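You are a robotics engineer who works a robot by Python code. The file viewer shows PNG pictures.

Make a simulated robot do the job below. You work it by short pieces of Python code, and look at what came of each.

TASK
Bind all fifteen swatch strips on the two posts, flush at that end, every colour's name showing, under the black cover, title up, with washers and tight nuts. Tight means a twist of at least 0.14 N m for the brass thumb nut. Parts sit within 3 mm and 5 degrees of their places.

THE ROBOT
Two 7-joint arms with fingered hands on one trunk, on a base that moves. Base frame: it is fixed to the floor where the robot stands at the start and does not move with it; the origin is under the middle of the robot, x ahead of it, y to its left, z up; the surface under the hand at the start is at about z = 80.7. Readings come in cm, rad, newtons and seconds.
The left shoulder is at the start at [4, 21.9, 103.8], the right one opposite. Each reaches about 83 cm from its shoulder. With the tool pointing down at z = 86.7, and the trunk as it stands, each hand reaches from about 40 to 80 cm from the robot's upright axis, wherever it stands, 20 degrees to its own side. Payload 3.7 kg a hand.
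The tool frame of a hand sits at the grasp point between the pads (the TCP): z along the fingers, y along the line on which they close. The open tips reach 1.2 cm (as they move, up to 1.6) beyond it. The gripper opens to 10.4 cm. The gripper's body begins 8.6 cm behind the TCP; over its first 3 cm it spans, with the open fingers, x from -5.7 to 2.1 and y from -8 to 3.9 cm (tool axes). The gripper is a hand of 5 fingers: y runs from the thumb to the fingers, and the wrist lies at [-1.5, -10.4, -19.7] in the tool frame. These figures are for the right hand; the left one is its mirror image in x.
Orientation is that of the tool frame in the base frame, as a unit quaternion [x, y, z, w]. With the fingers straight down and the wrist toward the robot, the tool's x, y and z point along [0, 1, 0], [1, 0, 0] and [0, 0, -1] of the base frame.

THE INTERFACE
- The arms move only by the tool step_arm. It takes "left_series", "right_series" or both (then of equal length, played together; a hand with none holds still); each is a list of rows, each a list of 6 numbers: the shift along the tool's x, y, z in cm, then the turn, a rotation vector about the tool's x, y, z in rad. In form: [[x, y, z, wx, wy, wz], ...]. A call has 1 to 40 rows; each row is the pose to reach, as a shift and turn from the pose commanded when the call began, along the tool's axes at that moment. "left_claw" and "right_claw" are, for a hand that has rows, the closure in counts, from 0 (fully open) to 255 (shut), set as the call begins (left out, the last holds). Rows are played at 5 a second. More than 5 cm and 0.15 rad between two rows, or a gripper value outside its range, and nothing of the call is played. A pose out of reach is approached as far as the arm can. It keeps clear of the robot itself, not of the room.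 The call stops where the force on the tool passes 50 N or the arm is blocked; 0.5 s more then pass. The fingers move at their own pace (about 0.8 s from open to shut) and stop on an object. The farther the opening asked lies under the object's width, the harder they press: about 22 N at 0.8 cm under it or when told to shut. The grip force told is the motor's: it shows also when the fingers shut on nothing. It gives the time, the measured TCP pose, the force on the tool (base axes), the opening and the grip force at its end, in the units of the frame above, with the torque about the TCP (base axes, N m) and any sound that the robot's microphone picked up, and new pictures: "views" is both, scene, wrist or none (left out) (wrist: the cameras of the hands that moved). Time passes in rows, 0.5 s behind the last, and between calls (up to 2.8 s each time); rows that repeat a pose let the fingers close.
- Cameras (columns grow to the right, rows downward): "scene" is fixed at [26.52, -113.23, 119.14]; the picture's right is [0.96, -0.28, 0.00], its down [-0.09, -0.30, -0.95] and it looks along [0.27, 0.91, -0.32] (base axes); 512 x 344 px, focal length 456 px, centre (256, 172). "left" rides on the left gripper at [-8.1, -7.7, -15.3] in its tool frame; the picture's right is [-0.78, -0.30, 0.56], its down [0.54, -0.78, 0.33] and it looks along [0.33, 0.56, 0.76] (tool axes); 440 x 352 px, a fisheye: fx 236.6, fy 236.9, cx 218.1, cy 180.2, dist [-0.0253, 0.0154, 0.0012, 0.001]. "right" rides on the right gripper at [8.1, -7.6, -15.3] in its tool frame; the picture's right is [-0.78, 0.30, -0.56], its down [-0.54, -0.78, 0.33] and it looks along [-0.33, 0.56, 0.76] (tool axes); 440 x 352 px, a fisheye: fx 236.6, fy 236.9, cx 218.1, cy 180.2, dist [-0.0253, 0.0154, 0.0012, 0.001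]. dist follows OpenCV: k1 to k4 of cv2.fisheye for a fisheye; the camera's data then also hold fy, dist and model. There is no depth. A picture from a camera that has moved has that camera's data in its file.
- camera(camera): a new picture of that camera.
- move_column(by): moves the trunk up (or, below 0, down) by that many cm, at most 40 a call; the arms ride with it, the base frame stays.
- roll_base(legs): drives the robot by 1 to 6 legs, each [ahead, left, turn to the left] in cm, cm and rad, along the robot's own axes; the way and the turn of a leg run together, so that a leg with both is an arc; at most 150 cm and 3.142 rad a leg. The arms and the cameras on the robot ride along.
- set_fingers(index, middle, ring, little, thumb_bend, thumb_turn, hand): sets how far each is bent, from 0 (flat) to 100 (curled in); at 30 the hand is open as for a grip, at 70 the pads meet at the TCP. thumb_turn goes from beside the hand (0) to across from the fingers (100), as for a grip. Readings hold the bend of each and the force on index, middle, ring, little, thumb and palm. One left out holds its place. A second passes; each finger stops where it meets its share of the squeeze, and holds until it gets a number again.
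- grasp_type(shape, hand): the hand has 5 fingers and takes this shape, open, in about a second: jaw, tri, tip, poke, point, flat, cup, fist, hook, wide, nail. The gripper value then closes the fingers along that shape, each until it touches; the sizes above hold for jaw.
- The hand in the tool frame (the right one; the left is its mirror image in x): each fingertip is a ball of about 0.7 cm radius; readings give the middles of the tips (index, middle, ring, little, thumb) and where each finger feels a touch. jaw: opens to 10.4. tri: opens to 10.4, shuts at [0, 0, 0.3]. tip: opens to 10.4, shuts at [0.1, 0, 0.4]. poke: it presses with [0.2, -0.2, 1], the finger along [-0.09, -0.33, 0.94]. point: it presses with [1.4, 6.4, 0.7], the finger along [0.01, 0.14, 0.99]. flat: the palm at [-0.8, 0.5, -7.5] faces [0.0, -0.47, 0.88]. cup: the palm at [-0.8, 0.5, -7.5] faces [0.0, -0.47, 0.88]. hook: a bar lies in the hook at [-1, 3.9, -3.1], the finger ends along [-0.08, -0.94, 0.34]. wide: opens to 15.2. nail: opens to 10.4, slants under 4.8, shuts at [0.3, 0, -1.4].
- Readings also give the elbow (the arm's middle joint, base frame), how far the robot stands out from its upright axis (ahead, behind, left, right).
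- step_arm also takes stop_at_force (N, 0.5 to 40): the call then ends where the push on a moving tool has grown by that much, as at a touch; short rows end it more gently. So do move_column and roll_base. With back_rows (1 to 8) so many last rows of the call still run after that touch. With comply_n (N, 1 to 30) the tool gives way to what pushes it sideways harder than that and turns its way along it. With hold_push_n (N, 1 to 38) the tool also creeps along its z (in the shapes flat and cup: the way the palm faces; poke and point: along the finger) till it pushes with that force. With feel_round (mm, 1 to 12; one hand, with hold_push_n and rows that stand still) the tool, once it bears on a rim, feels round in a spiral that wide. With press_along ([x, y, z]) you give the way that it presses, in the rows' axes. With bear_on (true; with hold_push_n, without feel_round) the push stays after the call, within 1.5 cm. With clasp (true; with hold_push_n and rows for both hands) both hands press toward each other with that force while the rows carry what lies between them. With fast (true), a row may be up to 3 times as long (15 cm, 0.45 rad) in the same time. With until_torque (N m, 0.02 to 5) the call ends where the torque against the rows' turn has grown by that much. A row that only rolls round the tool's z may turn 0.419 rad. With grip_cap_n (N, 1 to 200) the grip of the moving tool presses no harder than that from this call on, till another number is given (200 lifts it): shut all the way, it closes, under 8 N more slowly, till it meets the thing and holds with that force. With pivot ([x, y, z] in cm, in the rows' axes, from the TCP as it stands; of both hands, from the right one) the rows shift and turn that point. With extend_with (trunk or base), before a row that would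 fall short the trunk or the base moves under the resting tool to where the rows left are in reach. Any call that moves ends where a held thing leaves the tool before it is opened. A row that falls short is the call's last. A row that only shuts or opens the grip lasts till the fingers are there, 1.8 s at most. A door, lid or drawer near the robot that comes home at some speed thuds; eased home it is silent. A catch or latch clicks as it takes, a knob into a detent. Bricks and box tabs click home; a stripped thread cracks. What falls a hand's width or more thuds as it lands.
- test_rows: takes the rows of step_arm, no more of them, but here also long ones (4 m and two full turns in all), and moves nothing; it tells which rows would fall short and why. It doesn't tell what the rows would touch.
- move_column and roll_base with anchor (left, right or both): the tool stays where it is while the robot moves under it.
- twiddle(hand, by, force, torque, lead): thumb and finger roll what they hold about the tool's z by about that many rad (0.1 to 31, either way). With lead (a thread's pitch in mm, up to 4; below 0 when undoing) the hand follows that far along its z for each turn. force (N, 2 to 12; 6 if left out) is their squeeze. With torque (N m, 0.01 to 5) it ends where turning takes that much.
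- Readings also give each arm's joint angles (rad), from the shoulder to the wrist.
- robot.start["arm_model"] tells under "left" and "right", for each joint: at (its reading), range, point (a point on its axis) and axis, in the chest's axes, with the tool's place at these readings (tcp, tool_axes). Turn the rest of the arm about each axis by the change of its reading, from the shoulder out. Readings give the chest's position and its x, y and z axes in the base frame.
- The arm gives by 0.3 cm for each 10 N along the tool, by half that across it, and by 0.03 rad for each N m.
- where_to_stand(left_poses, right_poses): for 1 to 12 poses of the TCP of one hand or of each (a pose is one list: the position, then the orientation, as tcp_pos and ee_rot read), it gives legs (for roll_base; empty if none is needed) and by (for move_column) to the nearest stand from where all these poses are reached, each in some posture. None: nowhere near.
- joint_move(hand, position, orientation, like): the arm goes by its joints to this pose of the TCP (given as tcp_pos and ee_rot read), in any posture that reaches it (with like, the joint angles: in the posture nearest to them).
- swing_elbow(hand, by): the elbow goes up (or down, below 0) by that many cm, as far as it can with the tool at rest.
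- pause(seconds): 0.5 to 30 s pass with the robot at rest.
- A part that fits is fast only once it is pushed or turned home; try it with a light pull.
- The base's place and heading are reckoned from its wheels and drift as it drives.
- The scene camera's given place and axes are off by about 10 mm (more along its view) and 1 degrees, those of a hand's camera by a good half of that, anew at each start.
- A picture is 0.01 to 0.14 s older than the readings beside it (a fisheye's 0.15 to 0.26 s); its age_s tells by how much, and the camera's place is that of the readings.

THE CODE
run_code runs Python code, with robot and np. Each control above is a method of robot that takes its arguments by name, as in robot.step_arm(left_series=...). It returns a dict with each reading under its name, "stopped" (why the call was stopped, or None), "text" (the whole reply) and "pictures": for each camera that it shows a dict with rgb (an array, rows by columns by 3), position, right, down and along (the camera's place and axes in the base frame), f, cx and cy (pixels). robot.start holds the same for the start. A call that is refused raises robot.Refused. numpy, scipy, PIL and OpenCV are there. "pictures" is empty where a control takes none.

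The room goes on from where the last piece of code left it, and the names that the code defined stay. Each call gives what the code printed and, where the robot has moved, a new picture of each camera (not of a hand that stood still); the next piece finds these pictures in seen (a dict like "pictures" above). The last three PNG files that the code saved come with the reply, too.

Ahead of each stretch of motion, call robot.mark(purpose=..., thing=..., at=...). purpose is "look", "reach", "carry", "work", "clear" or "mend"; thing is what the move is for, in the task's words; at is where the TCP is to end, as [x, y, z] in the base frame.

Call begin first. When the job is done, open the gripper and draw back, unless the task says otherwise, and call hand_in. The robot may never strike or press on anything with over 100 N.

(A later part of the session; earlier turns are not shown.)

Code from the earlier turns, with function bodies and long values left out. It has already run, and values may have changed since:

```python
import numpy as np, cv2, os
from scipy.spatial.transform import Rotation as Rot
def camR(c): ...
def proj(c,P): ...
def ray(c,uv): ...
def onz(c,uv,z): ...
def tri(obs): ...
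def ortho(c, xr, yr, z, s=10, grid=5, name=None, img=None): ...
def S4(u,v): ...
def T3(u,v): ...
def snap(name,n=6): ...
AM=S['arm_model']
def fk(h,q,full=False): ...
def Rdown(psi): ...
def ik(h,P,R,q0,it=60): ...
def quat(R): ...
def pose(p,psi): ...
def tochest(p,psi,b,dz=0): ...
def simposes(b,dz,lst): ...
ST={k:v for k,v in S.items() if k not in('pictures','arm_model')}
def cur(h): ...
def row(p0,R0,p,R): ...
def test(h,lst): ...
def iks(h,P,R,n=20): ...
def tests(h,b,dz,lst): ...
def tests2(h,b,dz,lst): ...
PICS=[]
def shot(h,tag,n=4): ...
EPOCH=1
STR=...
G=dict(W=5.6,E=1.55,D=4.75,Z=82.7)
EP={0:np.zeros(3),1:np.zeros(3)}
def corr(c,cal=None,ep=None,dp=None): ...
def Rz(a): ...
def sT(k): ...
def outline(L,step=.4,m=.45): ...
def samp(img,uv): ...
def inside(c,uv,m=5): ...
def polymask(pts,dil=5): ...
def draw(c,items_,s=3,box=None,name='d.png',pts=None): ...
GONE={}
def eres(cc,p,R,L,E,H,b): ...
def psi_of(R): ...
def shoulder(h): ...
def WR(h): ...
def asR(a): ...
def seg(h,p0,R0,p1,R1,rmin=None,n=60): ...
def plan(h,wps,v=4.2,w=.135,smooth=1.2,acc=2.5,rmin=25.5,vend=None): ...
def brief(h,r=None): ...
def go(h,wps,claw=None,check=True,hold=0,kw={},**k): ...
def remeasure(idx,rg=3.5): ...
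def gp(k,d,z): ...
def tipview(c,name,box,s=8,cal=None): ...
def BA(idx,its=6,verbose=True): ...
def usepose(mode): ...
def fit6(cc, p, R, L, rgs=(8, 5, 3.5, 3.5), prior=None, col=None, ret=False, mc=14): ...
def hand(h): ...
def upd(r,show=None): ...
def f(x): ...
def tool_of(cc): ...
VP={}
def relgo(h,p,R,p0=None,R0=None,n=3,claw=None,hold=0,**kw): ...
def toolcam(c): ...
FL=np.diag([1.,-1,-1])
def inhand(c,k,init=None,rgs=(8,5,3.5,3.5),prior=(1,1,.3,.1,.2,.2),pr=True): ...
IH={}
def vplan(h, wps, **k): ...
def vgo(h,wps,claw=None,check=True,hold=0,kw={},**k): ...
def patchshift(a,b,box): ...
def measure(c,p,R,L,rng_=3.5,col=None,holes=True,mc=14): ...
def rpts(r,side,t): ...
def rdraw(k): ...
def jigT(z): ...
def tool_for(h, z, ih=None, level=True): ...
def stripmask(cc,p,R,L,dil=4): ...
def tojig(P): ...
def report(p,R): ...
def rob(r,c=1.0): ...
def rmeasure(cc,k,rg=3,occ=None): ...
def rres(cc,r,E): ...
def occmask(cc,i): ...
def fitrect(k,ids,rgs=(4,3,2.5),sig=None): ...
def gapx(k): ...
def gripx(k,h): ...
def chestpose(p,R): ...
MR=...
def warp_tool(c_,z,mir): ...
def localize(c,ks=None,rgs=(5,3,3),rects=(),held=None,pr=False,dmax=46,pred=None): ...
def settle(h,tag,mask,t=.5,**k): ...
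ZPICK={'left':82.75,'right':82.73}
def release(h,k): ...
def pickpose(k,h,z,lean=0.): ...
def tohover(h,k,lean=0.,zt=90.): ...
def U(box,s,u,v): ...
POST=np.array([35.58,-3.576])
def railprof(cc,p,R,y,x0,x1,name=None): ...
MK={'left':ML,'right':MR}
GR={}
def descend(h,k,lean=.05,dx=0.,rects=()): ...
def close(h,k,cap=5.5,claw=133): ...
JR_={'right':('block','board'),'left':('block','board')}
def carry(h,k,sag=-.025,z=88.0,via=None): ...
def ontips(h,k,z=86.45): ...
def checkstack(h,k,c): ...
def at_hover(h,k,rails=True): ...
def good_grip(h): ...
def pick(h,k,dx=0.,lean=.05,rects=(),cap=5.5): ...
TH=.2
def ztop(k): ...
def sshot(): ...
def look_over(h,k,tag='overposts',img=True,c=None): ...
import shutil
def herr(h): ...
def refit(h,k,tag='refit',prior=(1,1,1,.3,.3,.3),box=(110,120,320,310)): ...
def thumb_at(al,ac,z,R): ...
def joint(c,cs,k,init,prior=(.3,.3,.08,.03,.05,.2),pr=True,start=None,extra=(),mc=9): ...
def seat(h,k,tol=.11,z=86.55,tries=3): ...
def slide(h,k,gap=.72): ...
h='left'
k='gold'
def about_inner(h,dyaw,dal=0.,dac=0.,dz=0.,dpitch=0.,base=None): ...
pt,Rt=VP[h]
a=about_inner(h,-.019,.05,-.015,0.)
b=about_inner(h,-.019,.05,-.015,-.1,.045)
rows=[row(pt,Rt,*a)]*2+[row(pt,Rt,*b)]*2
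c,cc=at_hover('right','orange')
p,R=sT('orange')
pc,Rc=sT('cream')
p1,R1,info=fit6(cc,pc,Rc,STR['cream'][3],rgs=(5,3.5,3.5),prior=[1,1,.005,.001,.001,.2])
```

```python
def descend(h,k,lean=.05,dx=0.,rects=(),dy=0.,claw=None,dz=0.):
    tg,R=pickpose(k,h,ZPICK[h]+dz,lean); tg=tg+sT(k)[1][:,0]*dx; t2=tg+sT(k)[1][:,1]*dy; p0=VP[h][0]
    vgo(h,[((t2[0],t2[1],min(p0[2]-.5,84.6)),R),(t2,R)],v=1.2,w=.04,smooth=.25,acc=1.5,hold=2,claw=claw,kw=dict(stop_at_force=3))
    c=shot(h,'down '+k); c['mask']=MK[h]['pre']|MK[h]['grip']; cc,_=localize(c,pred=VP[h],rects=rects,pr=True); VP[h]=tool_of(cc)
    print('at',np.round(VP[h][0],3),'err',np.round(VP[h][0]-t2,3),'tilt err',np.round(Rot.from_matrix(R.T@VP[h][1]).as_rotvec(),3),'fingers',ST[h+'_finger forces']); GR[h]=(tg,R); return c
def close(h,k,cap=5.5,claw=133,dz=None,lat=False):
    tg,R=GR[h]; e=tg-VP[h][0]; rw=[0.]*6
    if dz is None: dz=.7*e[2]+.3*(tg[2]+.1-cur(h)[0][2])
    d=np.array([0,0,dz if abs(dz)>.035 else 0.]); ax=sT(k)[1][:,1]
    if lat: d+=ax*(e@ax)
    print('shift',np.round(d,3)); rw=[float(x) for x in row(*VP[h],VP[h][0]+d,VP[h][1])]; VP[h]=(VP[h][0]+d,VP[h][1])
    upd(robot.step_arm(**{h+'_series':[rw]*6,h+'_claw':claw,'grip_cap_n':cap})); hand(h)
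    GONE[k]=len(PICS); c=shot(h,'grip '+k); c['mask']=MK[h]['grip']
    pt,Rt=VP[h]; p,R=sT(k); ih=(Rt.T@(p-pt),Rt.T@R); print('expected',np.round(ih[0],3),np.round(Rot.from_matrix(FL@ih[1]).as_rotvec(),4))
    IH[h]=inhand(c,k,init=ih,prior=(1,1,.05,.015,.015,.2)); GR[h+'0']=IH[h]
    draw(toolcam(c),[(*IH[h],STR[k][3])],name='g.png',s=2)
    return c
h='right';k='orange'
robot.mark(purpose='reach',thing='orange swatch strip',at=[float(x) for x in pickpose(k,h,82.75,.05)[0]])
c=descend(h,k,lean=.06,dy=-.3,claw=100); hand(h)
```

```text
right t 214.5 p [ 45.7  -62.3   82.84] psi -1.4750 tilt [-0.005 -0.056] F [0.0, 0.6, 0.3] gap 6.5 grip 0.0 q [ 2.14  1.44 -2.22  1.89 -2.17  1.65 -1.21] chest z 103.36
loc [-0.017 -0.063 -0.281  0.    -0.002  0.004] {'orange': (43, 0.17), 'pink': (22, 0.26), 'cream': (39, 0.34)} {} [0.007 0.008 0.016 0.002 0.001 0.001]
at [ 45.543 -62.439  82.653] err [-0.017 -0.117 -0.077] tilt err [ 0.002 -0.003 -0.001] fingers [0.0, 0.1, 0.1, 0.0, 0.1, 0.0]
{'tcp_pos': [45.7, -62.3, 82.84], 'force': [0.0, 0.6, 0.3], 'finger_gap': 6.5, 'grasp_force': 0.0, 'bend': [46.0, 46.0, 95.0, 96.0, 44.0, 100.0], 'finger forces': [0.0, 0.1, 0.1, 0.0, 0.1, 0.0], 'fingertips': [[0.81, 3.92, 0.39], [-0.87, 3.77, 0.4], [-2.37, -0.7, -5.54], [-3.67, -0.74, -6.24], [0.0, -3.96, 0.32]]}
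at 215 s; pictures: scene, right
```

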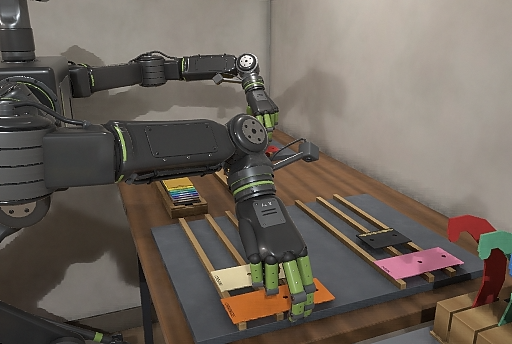

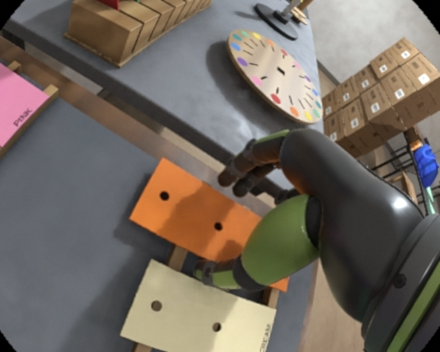

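```python
c=close(h,k,lat=True)
if good_grip(h): c=carry(h,k,sag=-.015,z=87.7)
```

```text
shift [-0.04   0.413  0.051]
{'tcp_pos': [45.63, -61.97, 82.88], 'force': [-0.2, 0.7, -0.6], 'finger_gap': 5.17, 'grasp_force': 4.9, 'bend': [51.0, 51.0, 100.0, 100.0, 49.0, 100.0], 'finger forces': [2.5, 2.4, 0.0, 0.0, 5.1, 0.0], 'fingertips': [[0.92, 3.11, 0.43], [-0.91, 3.11, 0.4], [-2.44, -0.76, -6.26], [-3.6, -0.77, -6.8], [0.05, -3.67, 0.33]], 'touch': [[0.87, 2.6, 0.43], [-0.95, 2.54, 0.27], None, None, [-0.05, -2.91, 0.23]]}
expected [4.822 0.005 0.355] [ 0.0132  0.0573 -0.0016]
in hand [ 4.765 -0.266  0.356] roll,pitch,yaw [0.0209 0.06   0.0083] {'n': [14, 16, 12, 1], 'holes': 2, 'med': 0.23, 'sd': array([0.012, 0.02 , 0.041, 0.007, 0.006, 0.004])}
grip ok True
right t 222.3 p [36.42 -8.02 87.81] psi 0.0874 tilt [ 0.042 -0.014] F [-0.2, -0.5, -0.3] gap 5.08 grip 3.7 q [ 2.02  0.23 -1.74  2.4  -1.92  1.51 -1.  ] chest z 103.57
{'tcp_pos': [36.42, -8.02, 87.81], 'force': [-0.2, -0.5, -0.3], 'finger_gap': 5.08, 'grasp_force': 3.7, 'bend': [51.0, 51.0, 100.0, 100.0, 50.0, 100.0], 'finger forces': [1.3, 1.9, 0.0, 0.1, 3.3, 0.0], 'fingertips': [[0.92, 3.11, 0.43], [-0.76, 3.08, 0.37], [-2.44, -0.43, -6.23], [-3.71, -0.56, -6.84], [0.05, -3.67, 0.33]], 'touch': [[0.9, 2.63, 0.55], [-0.81, 2.54, 0.41], None, None, [-0.03, -3.0, 0.27]]}
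in hand [ 4.797 -0.232  0.503] roll,pitch,yaw [0.0347 0.079  0.0005] {'n': [15, 16, 12, 1], 'holes': 2, 'med': 0.27, 'sd': array([0.016, 0.037, 0.083, 0.01 , 0.009, 0.005])}
loc [-0.137  0.143 -0.081  0.002  0.    -0.   ] {'red': (83, 0.25), 'white': (60, 0.27)} {'block': [(3, 13, 0.2)], 'board': [(0, 25, 0.1), (1, 20, 0.2), (2, 6, 0.3)]} [0.02  0.017 0.019 0.001 0.001 0.001]
outer hole (along,across,z) [ 0.503  0.01  87.337] inner [ 0.507  0.055 87.523] roll,pitch,yaw [ 0.014   0.0387 -0.0097]
at 222 s; pictures: scene, right, g.png, r.png, s.png
```

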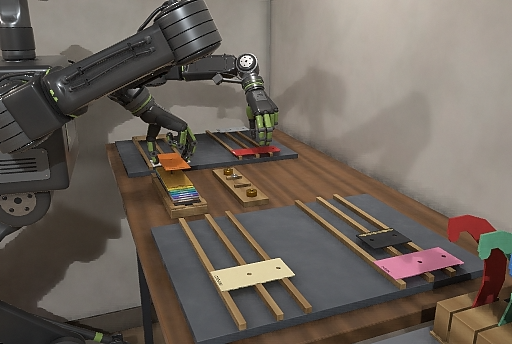

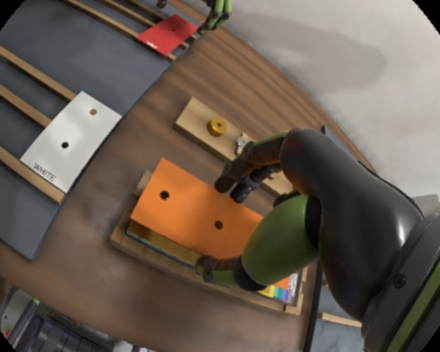

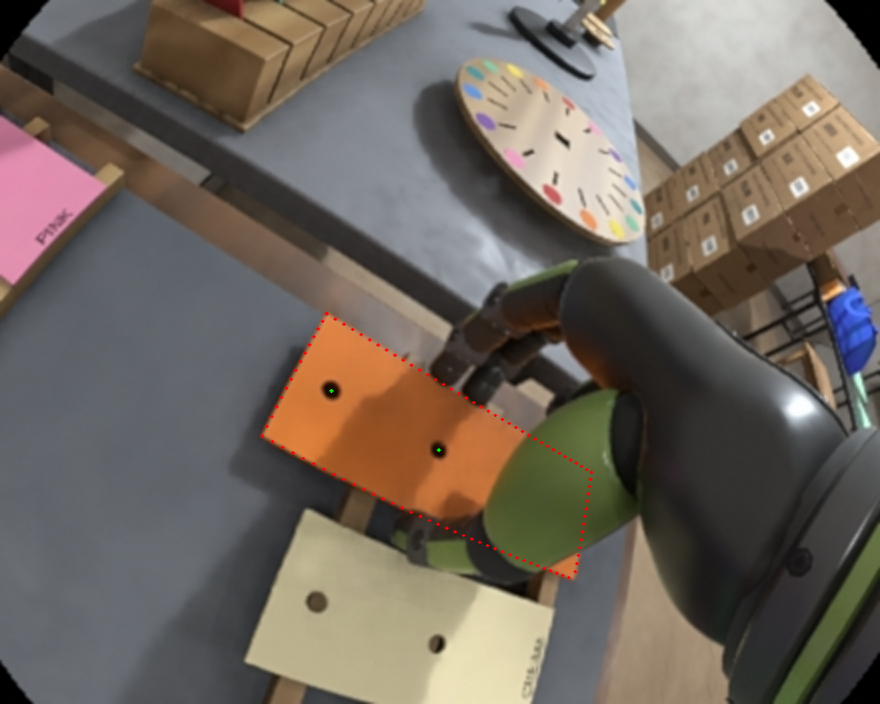

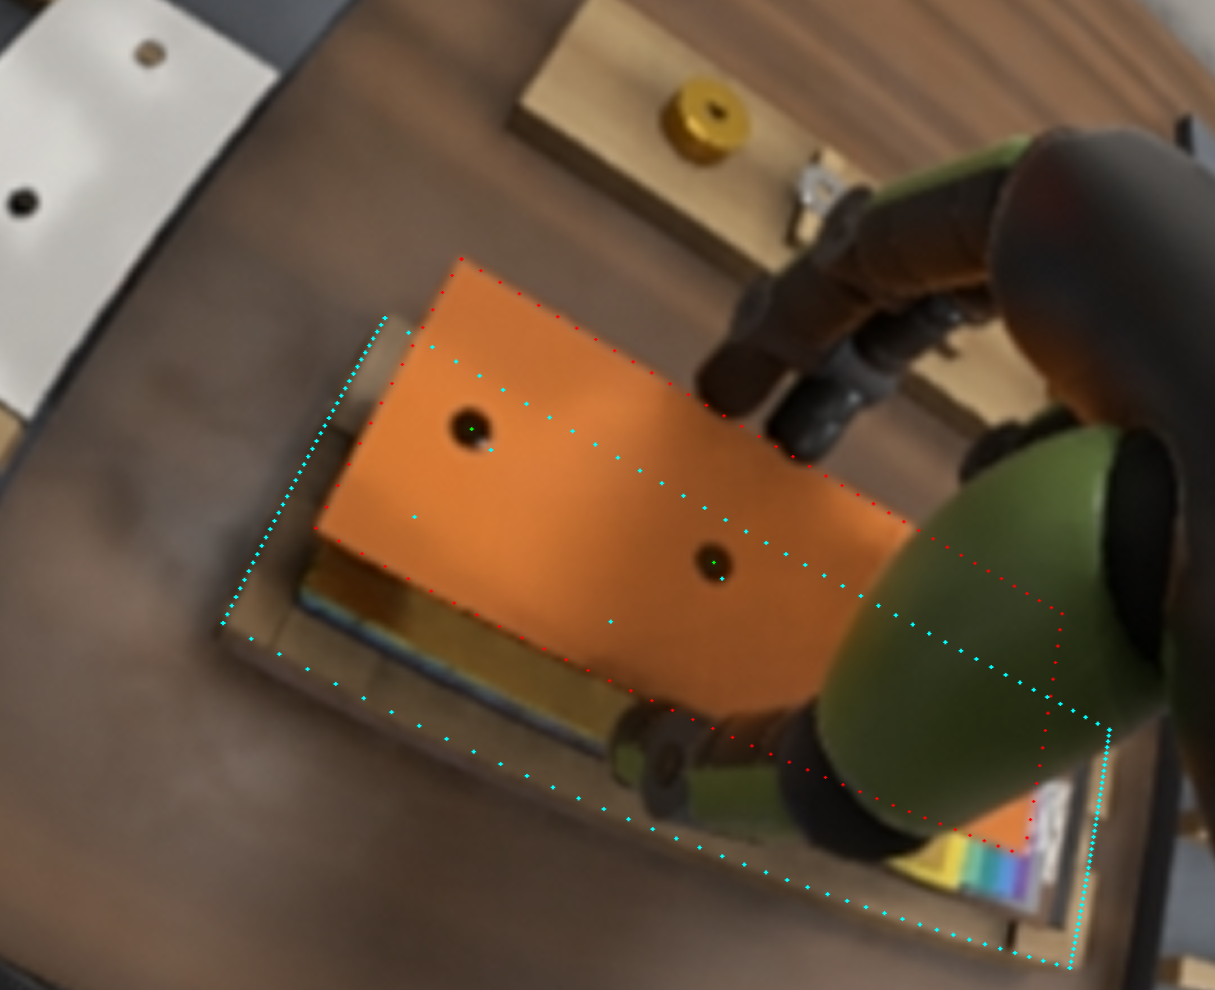

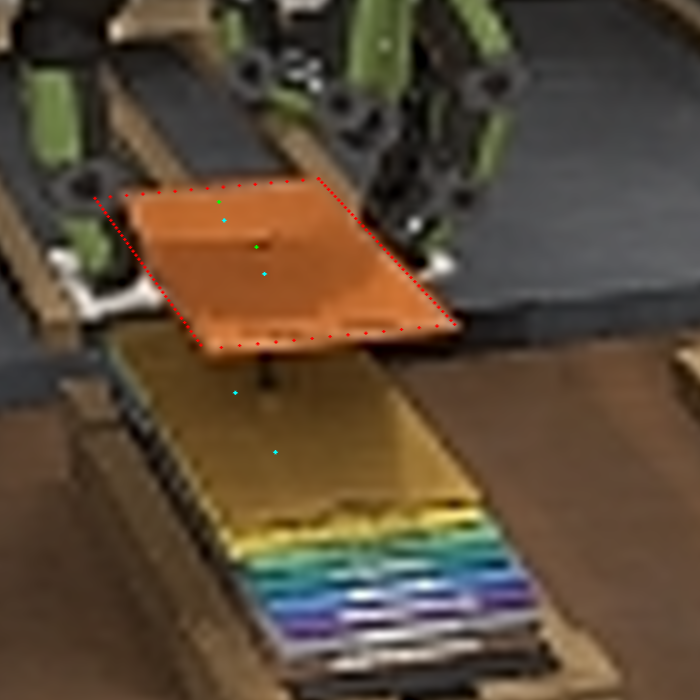

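```python
POST0=tuple(POST); POST=np.array(POST0)+jigT(0)[1][:2,:2]@[.02,-.02]
c=seat(h,k,tol=.11)
```

```text
right t 223.4 p [36.42 -8.61 87.69] psi 0.0949 tilt [ 0.081 -0.027] F [-0.6, -0.9, 0.5] gap 5.08 grip 3.2 q [ 2.01  0.28 -1.75  2.44 -1.97  1.49 -0.99] chest z 103.57
in hand [ 4.799 -0.234  0.511] roll,pitch,yaw [0.0331 0.0776 0.002 ] {'n': [15, 16, 12, 1], 'holes': 2, 'med': 0.21, 'sd': array([0.016, 0.037, 0.082, 0.01 , 0.009, 0.005])}
loc [-0.286  0.325 -0.149 -0.003 -0.001 -0.002] {'red': (81, 0.23), 'white': (61, 0.19)} {'block': [(2, 14, 0.5), (3, 13, 0.4)], 'board': [(0, 25, -0.0), (1, 21, 0.2), (2, 16, 0.1)]} [0.019 0.013 0.018 0.001 0.001 0.001]
outer hole (along,across,z) [-0.098  0.01  87.257] inner [-0.098  0.017 87.285] roll,pitch,yaw [-0.0008  0.0058 -0.0014]
STOPPED: stopped in row 5 (right hand): the held thing left the tool; the commanded pose is now the measured one
  >> stopped in row 5 (right hand): the held thing left the tool; the commanded pose is now the measured one
right t 224.8 p [36.52 -8.4  86.78] psi 0.0934 tilt [ 0.086 -0.027] F [-0.8, -0.5, 0.9] gap 4.92 grip 0.0 q [ 1.99  0.27 -1.77  2.44 -2.01  1.49 -0.97] chest z 103.57
{'tcp_pos': [36.52, -8.4, 86.78], 'force': [-0.8, -0.5, 0.9], 'finger_gap': 4.92, 'grasp_force': 0.0, 'bend': [51.0, 51.0, 95.0, 96.0, 51.0, 100.0], 'finger forces': [0.0, 0.0, 0.0, 0.0, 0.0, 0.0], 'fingertips': [[0.93, 3.19, 0.33], [-0.8, 3.14, 0.41], [-2.57, -0.68, -5.54], [-3.61, -0.87, -6.14], [0.13, -3.21, 0.3]]}
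in hand [ 4.905 -0.562 -0.137] roll,pitch,yaw [ 0.3196  0.1023 -0.0132] {'n': [2, 0, 10, 0], 'holes': 1, 'med': 0.2, 'sd': array([0.032, 0.11 , 0.232, 0.078, 0.105, 0.011])}
loc [-0.134  0.139 -0.247 -0.001 -0.002 -0.002] {'red': (81, 0.3), 'white': (61, 0.19)} {'block': [(2, 14, 0.3), (3, 12, 0.3)], 'board': [(0, 25, -0.0), (1, 18, 0.2), (2, 16, -0.0)]} [0.019 0.012 0.016 0.001 0.001 0.001]
outer hole (along,across,z) [ 0.097  0.299 87.194] inner [ 0.098  0.308 87.289] roll,pitch,yaw [ 0.2826  0.0195 -0.0046]
at 225 s; pictures: scene, right, r.png, s.png
```

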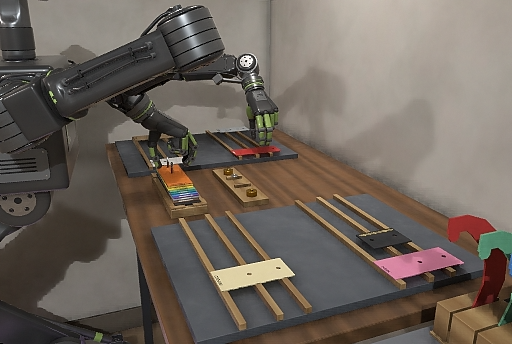

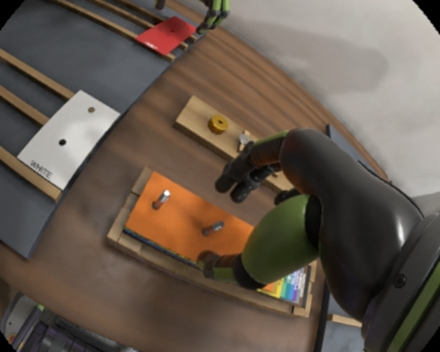

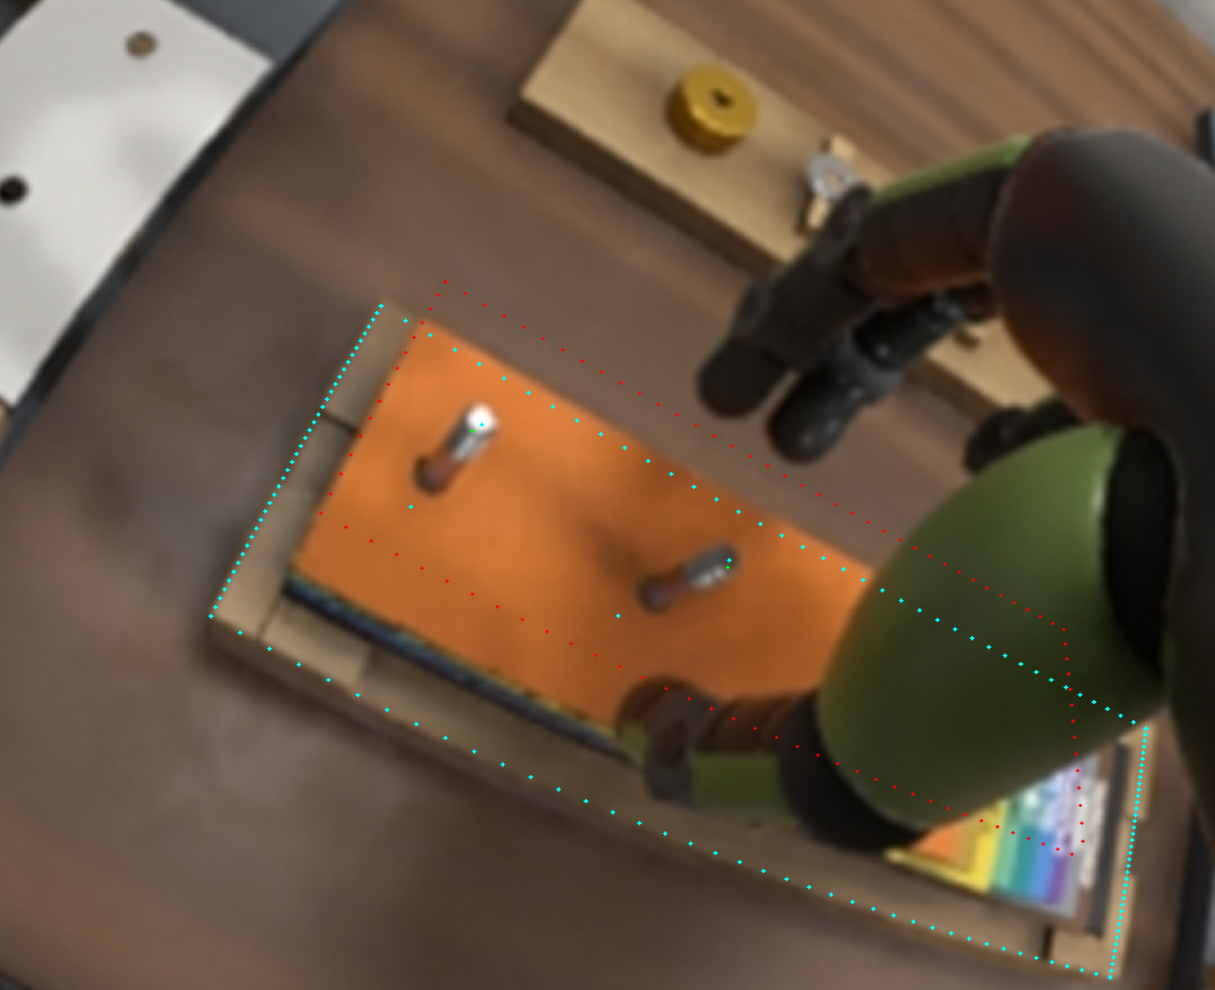

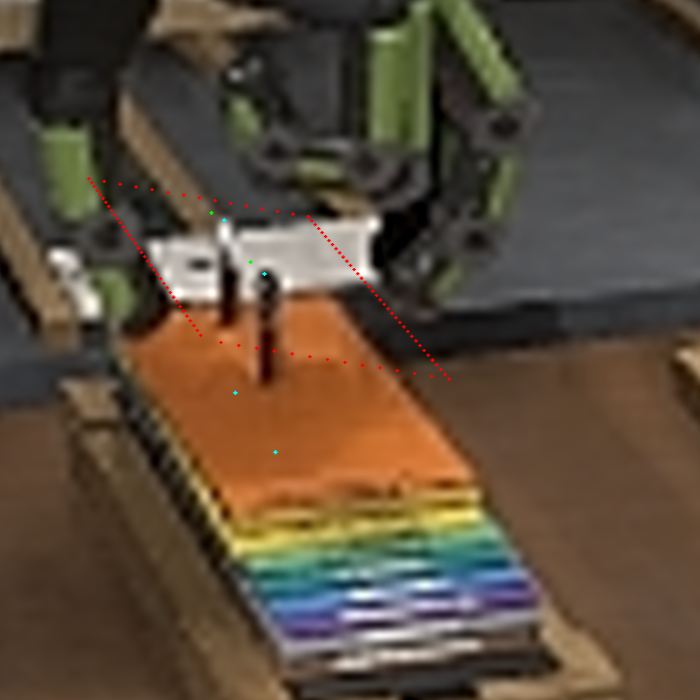

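```python
robot.mark(purpose='clear',thing='orange swatch strip',at=[float(x) for x in VP[h][0]])
c=shot(h,'dropped orange',n=8); c['mask']=MR['pre']|MR['grip']
cc,_=localize(c,rects=JR_[h],pred=None,pr=True); VP[h]=tool_of(cc)
P,Rj=jigT(0); pts=[]
for al in(0,-4.8):
    for z in np.arange(84.4,87.01,.65):
        pts+= [P+Rj@[al+.25*np.cos(a),.25*np.sin(a),z] for a in np.arange(0,6.28,.52)]
draw(cc,[],s=13,box=(145,182,232,242),name='r.png',pts=pts)
p,R,info=fit6(cc,*jigT(ztop(k)+TH),STR[k][3],rgs=(5,3.5,3.5),prior=[1,1,.1,.01,.02,.2]); report(p,R); print(ztop(k)+TH,info,POST)
```

```text
loc [-0.149  0.136 -0.243 -0.001 -0.002 -0.003] {'red': (81, 0.34), 'white': (60, 0.2)} {'block': [(0, 10, -4.2), (2, 14, 0.4), (3, 11, 0.3)], 'board': [(0, 25, -0.0), (1, 17, 0.2), (2, 16, 0.0)]} [0.02  0.012 0.017 0.001 0.001 0.001]
outer hole (along,across,z) [ 0.037  0.083 84.368] inner [ 0.037  0.107 84.422] roll,pitch,yaw [-0.0028  0.0114 -0.005 ]
84.33 {'n': [14, 25, 12, 0], 'holes': 0, 'med': 0.2, 'sd': array([0.037, 0.013, 0.082, 0.009, 0.014, 0.008])} [35.59799086 -3.55417504]
at 225 s; pictures: r.png
```

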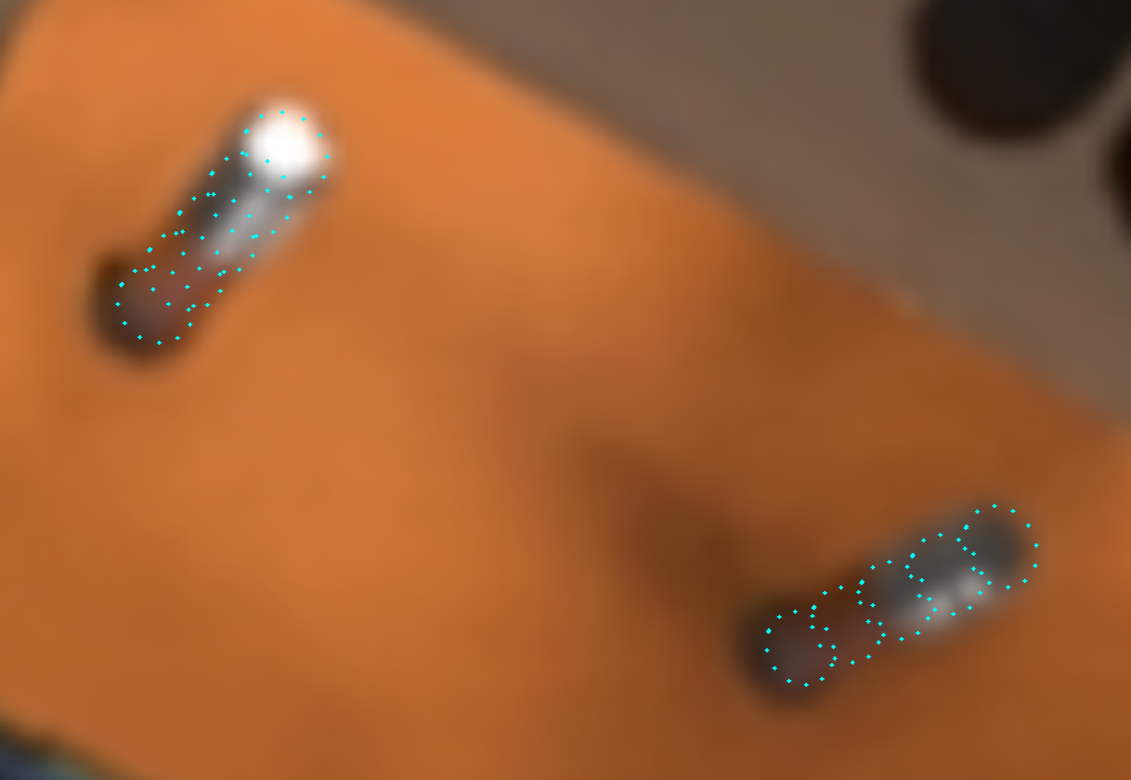

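```python
print(EP,EPOCH); print({k_:v for k_,v in ST.items() if 'chest' in k_ or 'base' in k_ or 'stand' in k_})
for j in robot.start['arm_model']['right']['joints'] if 'joints' in robot.start['arm_model']['right'] else robot.start['arm_model']['right']: print(j)
for lean in(.05,.07,.1):
    tg,R=pickpose('pink','right',82.75,lean); p0,R0=VP['right']
    rows=vplan('right',[((p0[0],p0[1],91),R0),((tg[0],tg[1],90),R),(tg,R)],smooth=.9)
    print(lean,robot.test_rows(right_series=rows)['text'][:300])
```

```text
{0: array([-0.02288739,  0.14719746, -0.00104618]), 1: array([0., 0., 0.])} 1
{'stands out': [64.6, 40.9, 46.2, 35.7], 'chest position': [5.24, -8.95, 103.57], 'chest axes': [[1.0, -0.0005, -0.0019], [0.0005, 1.0, -0.001], [0.0019, 0.001, 1.0]]}
at
range
point
axis
slides
tcp
tool_axes
0.05 every row is in reach
right fingertips at the last pose, as now bent (base frame): [[72.0, -61.8, 82.6], [70.3, -62.0, 82.5], [67.9, -58.2, 88.2], [66.8, -58.3, 88.9], [70.6, -55.5, 82.5]]
0.07 every row is in reach
right fingertips at the last pose, as now bent (base frame): [[72.0, -61.8, 82.6], [70.3, -62.0, 82.5], [67.8, -58.3, 88.2], [66.7, -58.3, 88.8], [70.6, -55.5, 82.5]]
0.1 every row is in reach
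right fingertips at the last pose, as now bent (base frame): [[72.0, -61.8, 82.6], [70.3, -62.0, 82.4], [67.7, -58.3, 88.1], [66.5, -58.3, 88.7], [70.6, -55.5, 82.6]]
at 225 s; pictures: scene
```

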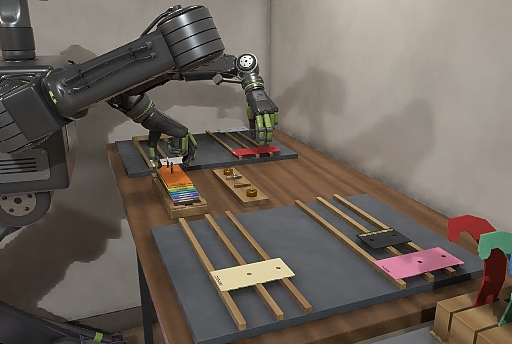

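```python
print(np.round(AM['right']['range'],2).tolist(), AM['right']['slides'])
print(np.round(AM['right']['point'],1).tolist())
def wd(h,P,R,sh=(0,0,0,0)):
    ch=np.array(ST['chest position'])+[sh[0],sh[1],sh[3]]; Q=Rz(sh[2]); P=Q.T@(P-ch); R=Q.T@R
    p,r,pts,axs=fk(h,AM[h]['at'],True); w=r.T@(pts[5]-p); return np.linalg.norm(P+R@w-pts[1])
def d_of_q4(h,q4):
    q=np.array(AM[h]['at'],float); q[3]=q4; p,r,pts,axs=fk(h,q,True); return np.linalg.norm(pts[5]-pts[1])
print([(q,round(d_of_q4('right',q),1)) for q in(0,.1,.2,.3,.4,.5,.7,2.3,2.4,2.45,2.5)])
print('now',wd('right',*cur('right')),ST['right_joints'] if 'right_joints' in ST else [k_ for k_ in ST if 'right' in k_], wd('left',*cur('left')))
def jigpose(h,k,z,lean):
    ih=(np.array([-gripx(k,h),0,.13-gripx(k,h)*lean]),FL.T@Rot.from_rotvec([.015,lean,0]).as_matrix()); return tool_for(h,z,ih)
for k_,h_,ln in[('red','left',.04),('pink','right',.05),('tan','left',.045),('cream','right',.055),('silver','left',-.04),('white','left',.045),('white','right',.045),('cover','right',.04)]:
    print(k_,h_,'pick',round(wd(h_,*pickpose(k_,h_,82.75,ln)),1),'jig',[round(wd(h_,*jigpose(h_,k_,z,ln)),1) for z in(89,87.3,85.5)])
```

```text
[[-1.15, 2.97], [-0.4, 2.57], [-2.57, 2.57], [0.03, 2.51], [-2.86, 2.86], [-2.01, 2.01], [-3.0, 3.0]] [False, False, False, False, False, False, False]
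[[4.0, -14.9, 0.1], [4.0, -21.7, 0.1], [2.6, -30.7, 3.1], [1.1, -51.3, 11.4], [8.4, -47.8, 16.4], [23.0, -37.1, 24.7], [26.3, -37.1, 20.3]]
[(0, np.float64(61.0)), (0.1, np.float64(61.1)), (0.2, np.float64(61.1)), (0.3, np.float64(60.9)), (0.4, np.float64(60.6)), (0.5, np.float64(60.1)), (0.7, np.float64(58.7)), (2.3, np.float64(28.7)), (2.4, np.float64(25.9)), (2.45, np.float64(24.5)), (2.5, np.float64(23.1))]
now 24.652524228666547 ['right_tcp_pos', 'right_ee_rot', 'right_force', 'right_torque', 'right_finger_gap', 'right_grasp_force', 'right_shape', 'right_bend', 'right_finger forces', 'right_fingertips', 'right_joint angles', 'right_elbow', 'right_mean force', "right joints allow a turn about the tool's z of", 'stopped in row 10 (right hand)', 'stopped in row 6 (right hand)', 'stopped in row 5 (right hand)'] 54.83803646729498
red left pick 54.7 jig [np.float64(27.2), np.float64(27.0), np.float64(26.8)]
pink right pick 60.4 jig [np.float64(26.2), np.float64(26.0), np.float64(25.8)]
tan left pick 43.2 jig [np.float64(26.5), np.float64(26.3), np.float64(26.1)]
cream right pick 34.9 jig [np.float64(27.1), np.float64(26.9), np.float64(26.7)]
silver left pick 64.5 jig [np.float64(26.7), np.float64(26.4), np.float64(26.2)]
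white left pick 29.9 jig [np.float64(25.1), np.float64(24.8), np.float64(24.6)]
white right pick 55.2 jig [np.float64(27.7), np.float64(27.4), np.float64(27.3)]
cover right pick 57.7 jig [np.float64(28.4), np.float64(28.1), np.float64(28.0)]
at 225 s; pictures: none, as the robot has not moved
```

```python
tohover('right','pink',lean=.05)
c,cc=at_hover('right','pink'); shutil.copy('h.png','hr.png')
c,cc=at_hover('left','red')
```

```text
right t 230.1 p [ 70.61 -58.75  86.09] psi -1.4670 tilt [-0.007 -0.05 ] F [-1.2, 0.5, 0.8] gap 6.87 grip 0.1 q [ 1.69  0.49 -1.94  0.44 -1.89  1.39 -1.66] chest z 103.85
loc [ 0.059 -0.007 -0.231 -0.002  0.001  0.005] {'pink': (47, 0.22), 'cream': (32, 0.38)} {} [0.011 0.018 0.034 0.002 0.001 0.001]
pink moved [-0.002 -0.008 -0.   ] -0.0002 {'n': [12, 23, 12, 0], 'holes': 2, 'med': 0.14, 'sd': array([0.01 , 0.011, 0.005, 0.001, 0.001, 0.003])}
model rails [-10.92  -5.76  -1.59] gap edges -5.26 -2.09 com -5.11
seen (array([-5.1 , -2.14]), array([-6.3 , -5.38, -4.4 , -4.2 , -3.88, -3.8 , -1.16]))
loc [ 0.1   -0.014  0.048 -0.001  0.004  0.   ] {'red': (58, 0.23), 'white': (19, 0.15)} {} [0.016 0.015 0.032 0.002 0.001 0.001]
red moved [-0.007  0.013  0.001] 0.002 {'n': [20, 31, 0, 7], 'holes': 1, 'med': 0.17, 'sd': array([0.016, 0.018, 0.005, 0.001, 0.001, 0.002])}
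model rails [-11.57  -6.46  -2.45] gap edges -5.96 -2.95 com -5.47
seen (array([-6.74, -3.94, -2.6 ]), array([-7.04, -5.82, -3.02, -1.64]))
at 230 s; pictures: scene, right, hr.png, h.png
```

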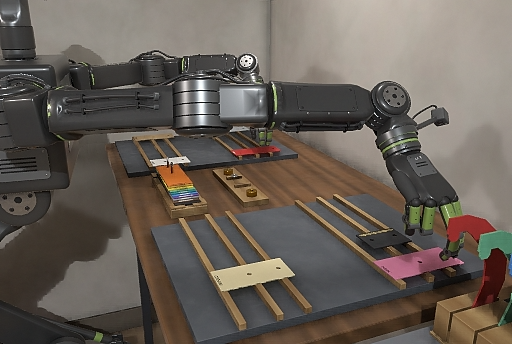

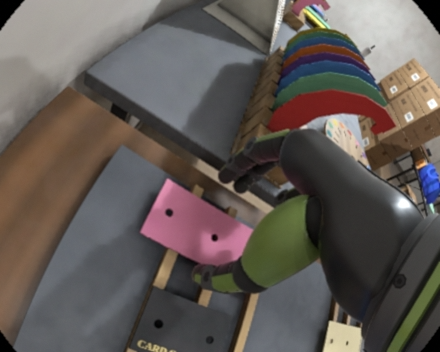

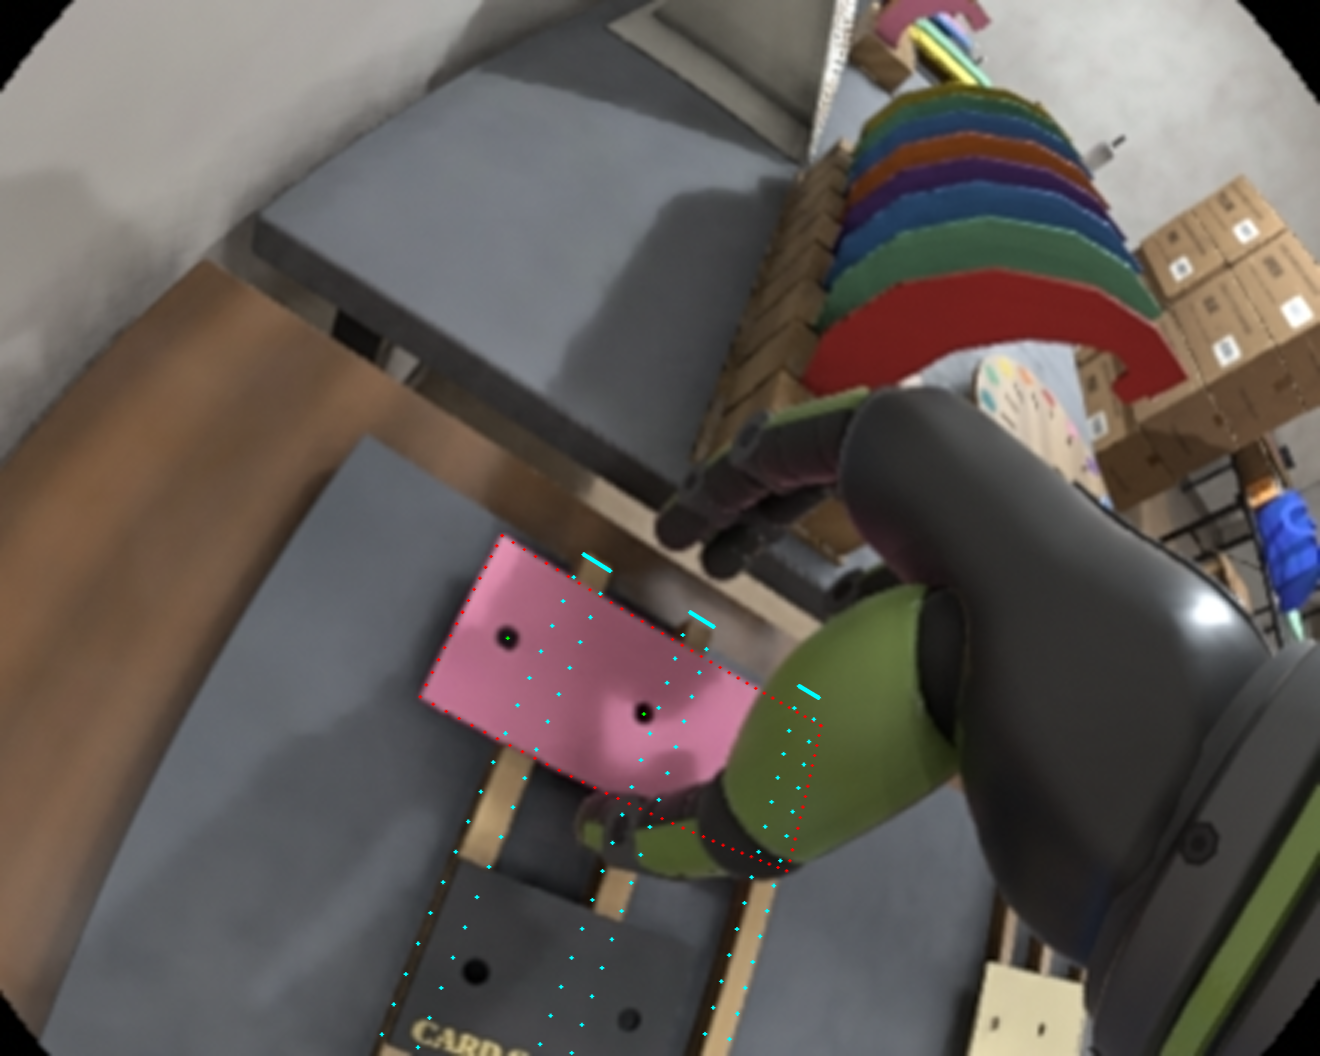

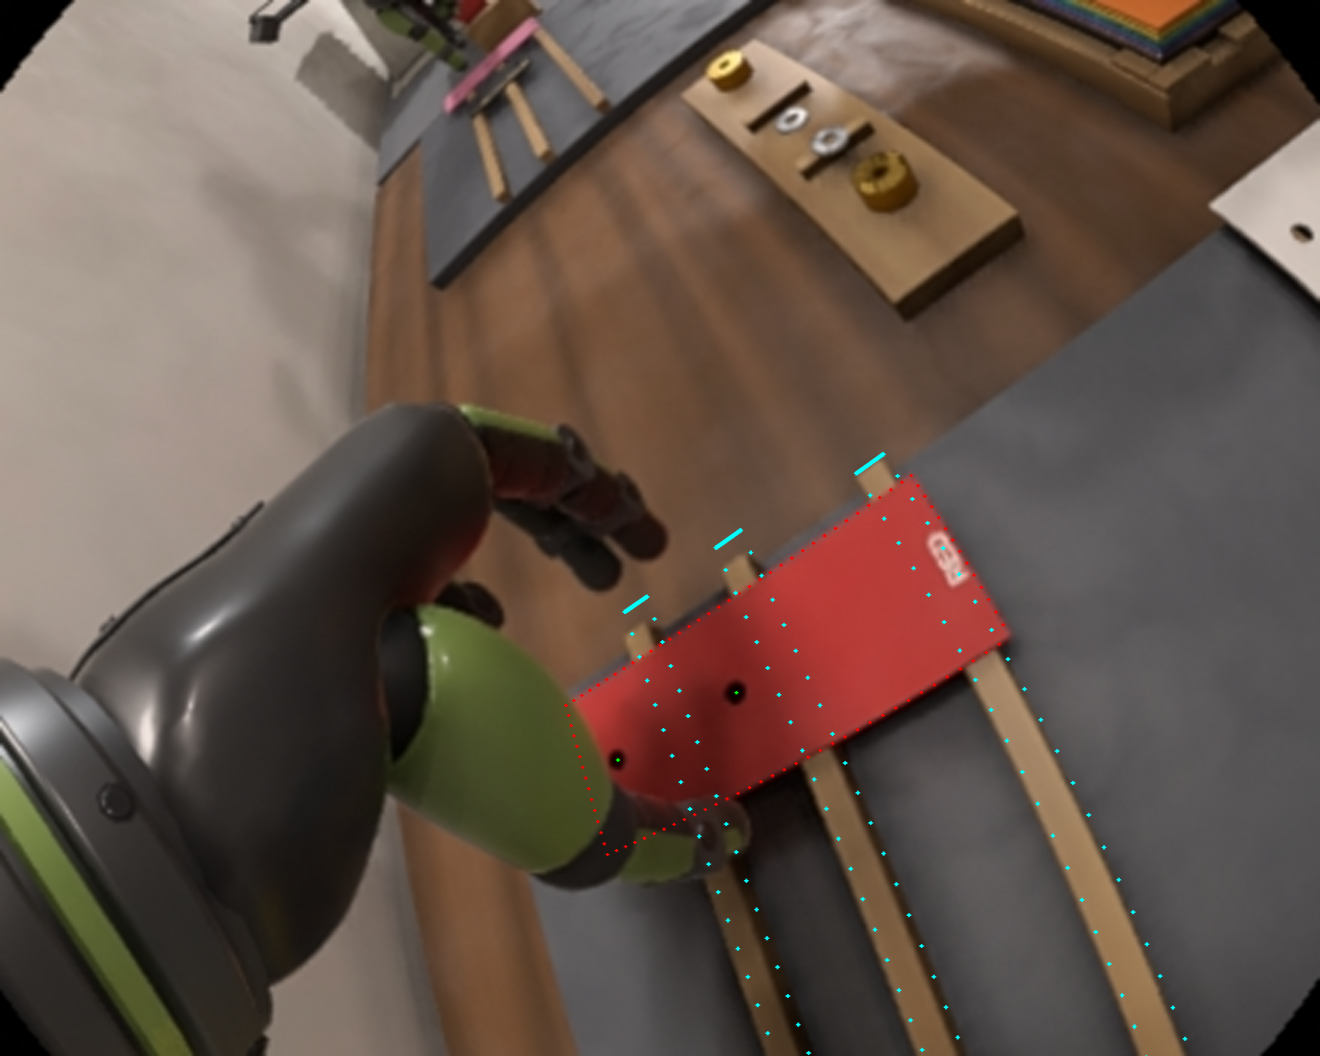

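```python
h='left';k='red'
robot.mark(purpose='reach',thing='red swatch strip',at=[float(x) for x in pickpose(k,h,82.75,.05)[0]])
def pick(h,k,dx=0.,lean=.05,rects=(),cap=5.5,dy=0.,claw=None,dz=0.):
    c=descend(h,k,lean=lean,dx=dx,rects=rects,dy=dy,claw=claw,dz=dz); e=VP[h][0]-GR[h][0]-sT(k)[1][:,1]*dy
    if abs(e[2])<.25 and max(ST[h+'_finger forces'])<.6 and np.hypot(e[0],e[1])<.3:
        c=close(h,k,cap=cap,lat=bool(dy)); return good_grip(h)
    print('not closed'); hand(h); return False
def ihp(h): return Rot.from_matrix(FL@IH[h][1]).as_rotvec()[1]
if pick(h,k,dx=.1,lean=.035,dz=.03):
    p0=ihp(h); c=carry(h,k,sag=0.,z=87.75)
    if herr(h)[0]<.7 and abs(ihp(h)-p0)<.05: c=seat(h,k)
```

```text
left t 232.5 p [63.62 10.78 82.9 ] psi -1.4771 tilt [-0.012 -0.045] F [0.5, -0.7, -1.1] gap 6.87 grip 0.1 q [ 1.54  0.67 -1.54  1.06  2.13 -1.24 -1.21] chest z 103.85
loc [ 0.127  0.044  0.06  -0.     0.005 -0.001] {'red': (42, 0.13)} {} [0.013 0.017 0.034 0.002 0.002 0.002]
at [63.697 10.958 82.792] err [ 0.084 -0.004  0.002] tilt err [-0.001  0.003 -0.   ] fingers [0.6, 0.0, 0.0, 0.0, 0.0, 0.0]
not closed
{'tcp_pos': [63.62, 10.78, 82.9], 'force': [0.5, -0.7, -1.1], 'finger_gap': 6.87, 'grasp_force': 0.1, 'bend': [43.0, 43.0, 95.0, 96.0, 44.0, 99.0], 'finger forces': [0.6, 0.0, 0.0, 0.0, 0.0, 0.0], 'fingertips': [[-0.9, 4.25, 0.36], [0.89, 4.15, 0.42], [2.55, -0.8, -5.47], [3.56, -0.79, -6.24], [0.03, -4.18, 0.29]], 'touch': [[-1.48, 3.98, 0.48], None, None, None, None]}
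at 232 s; pictures: scene, left
```

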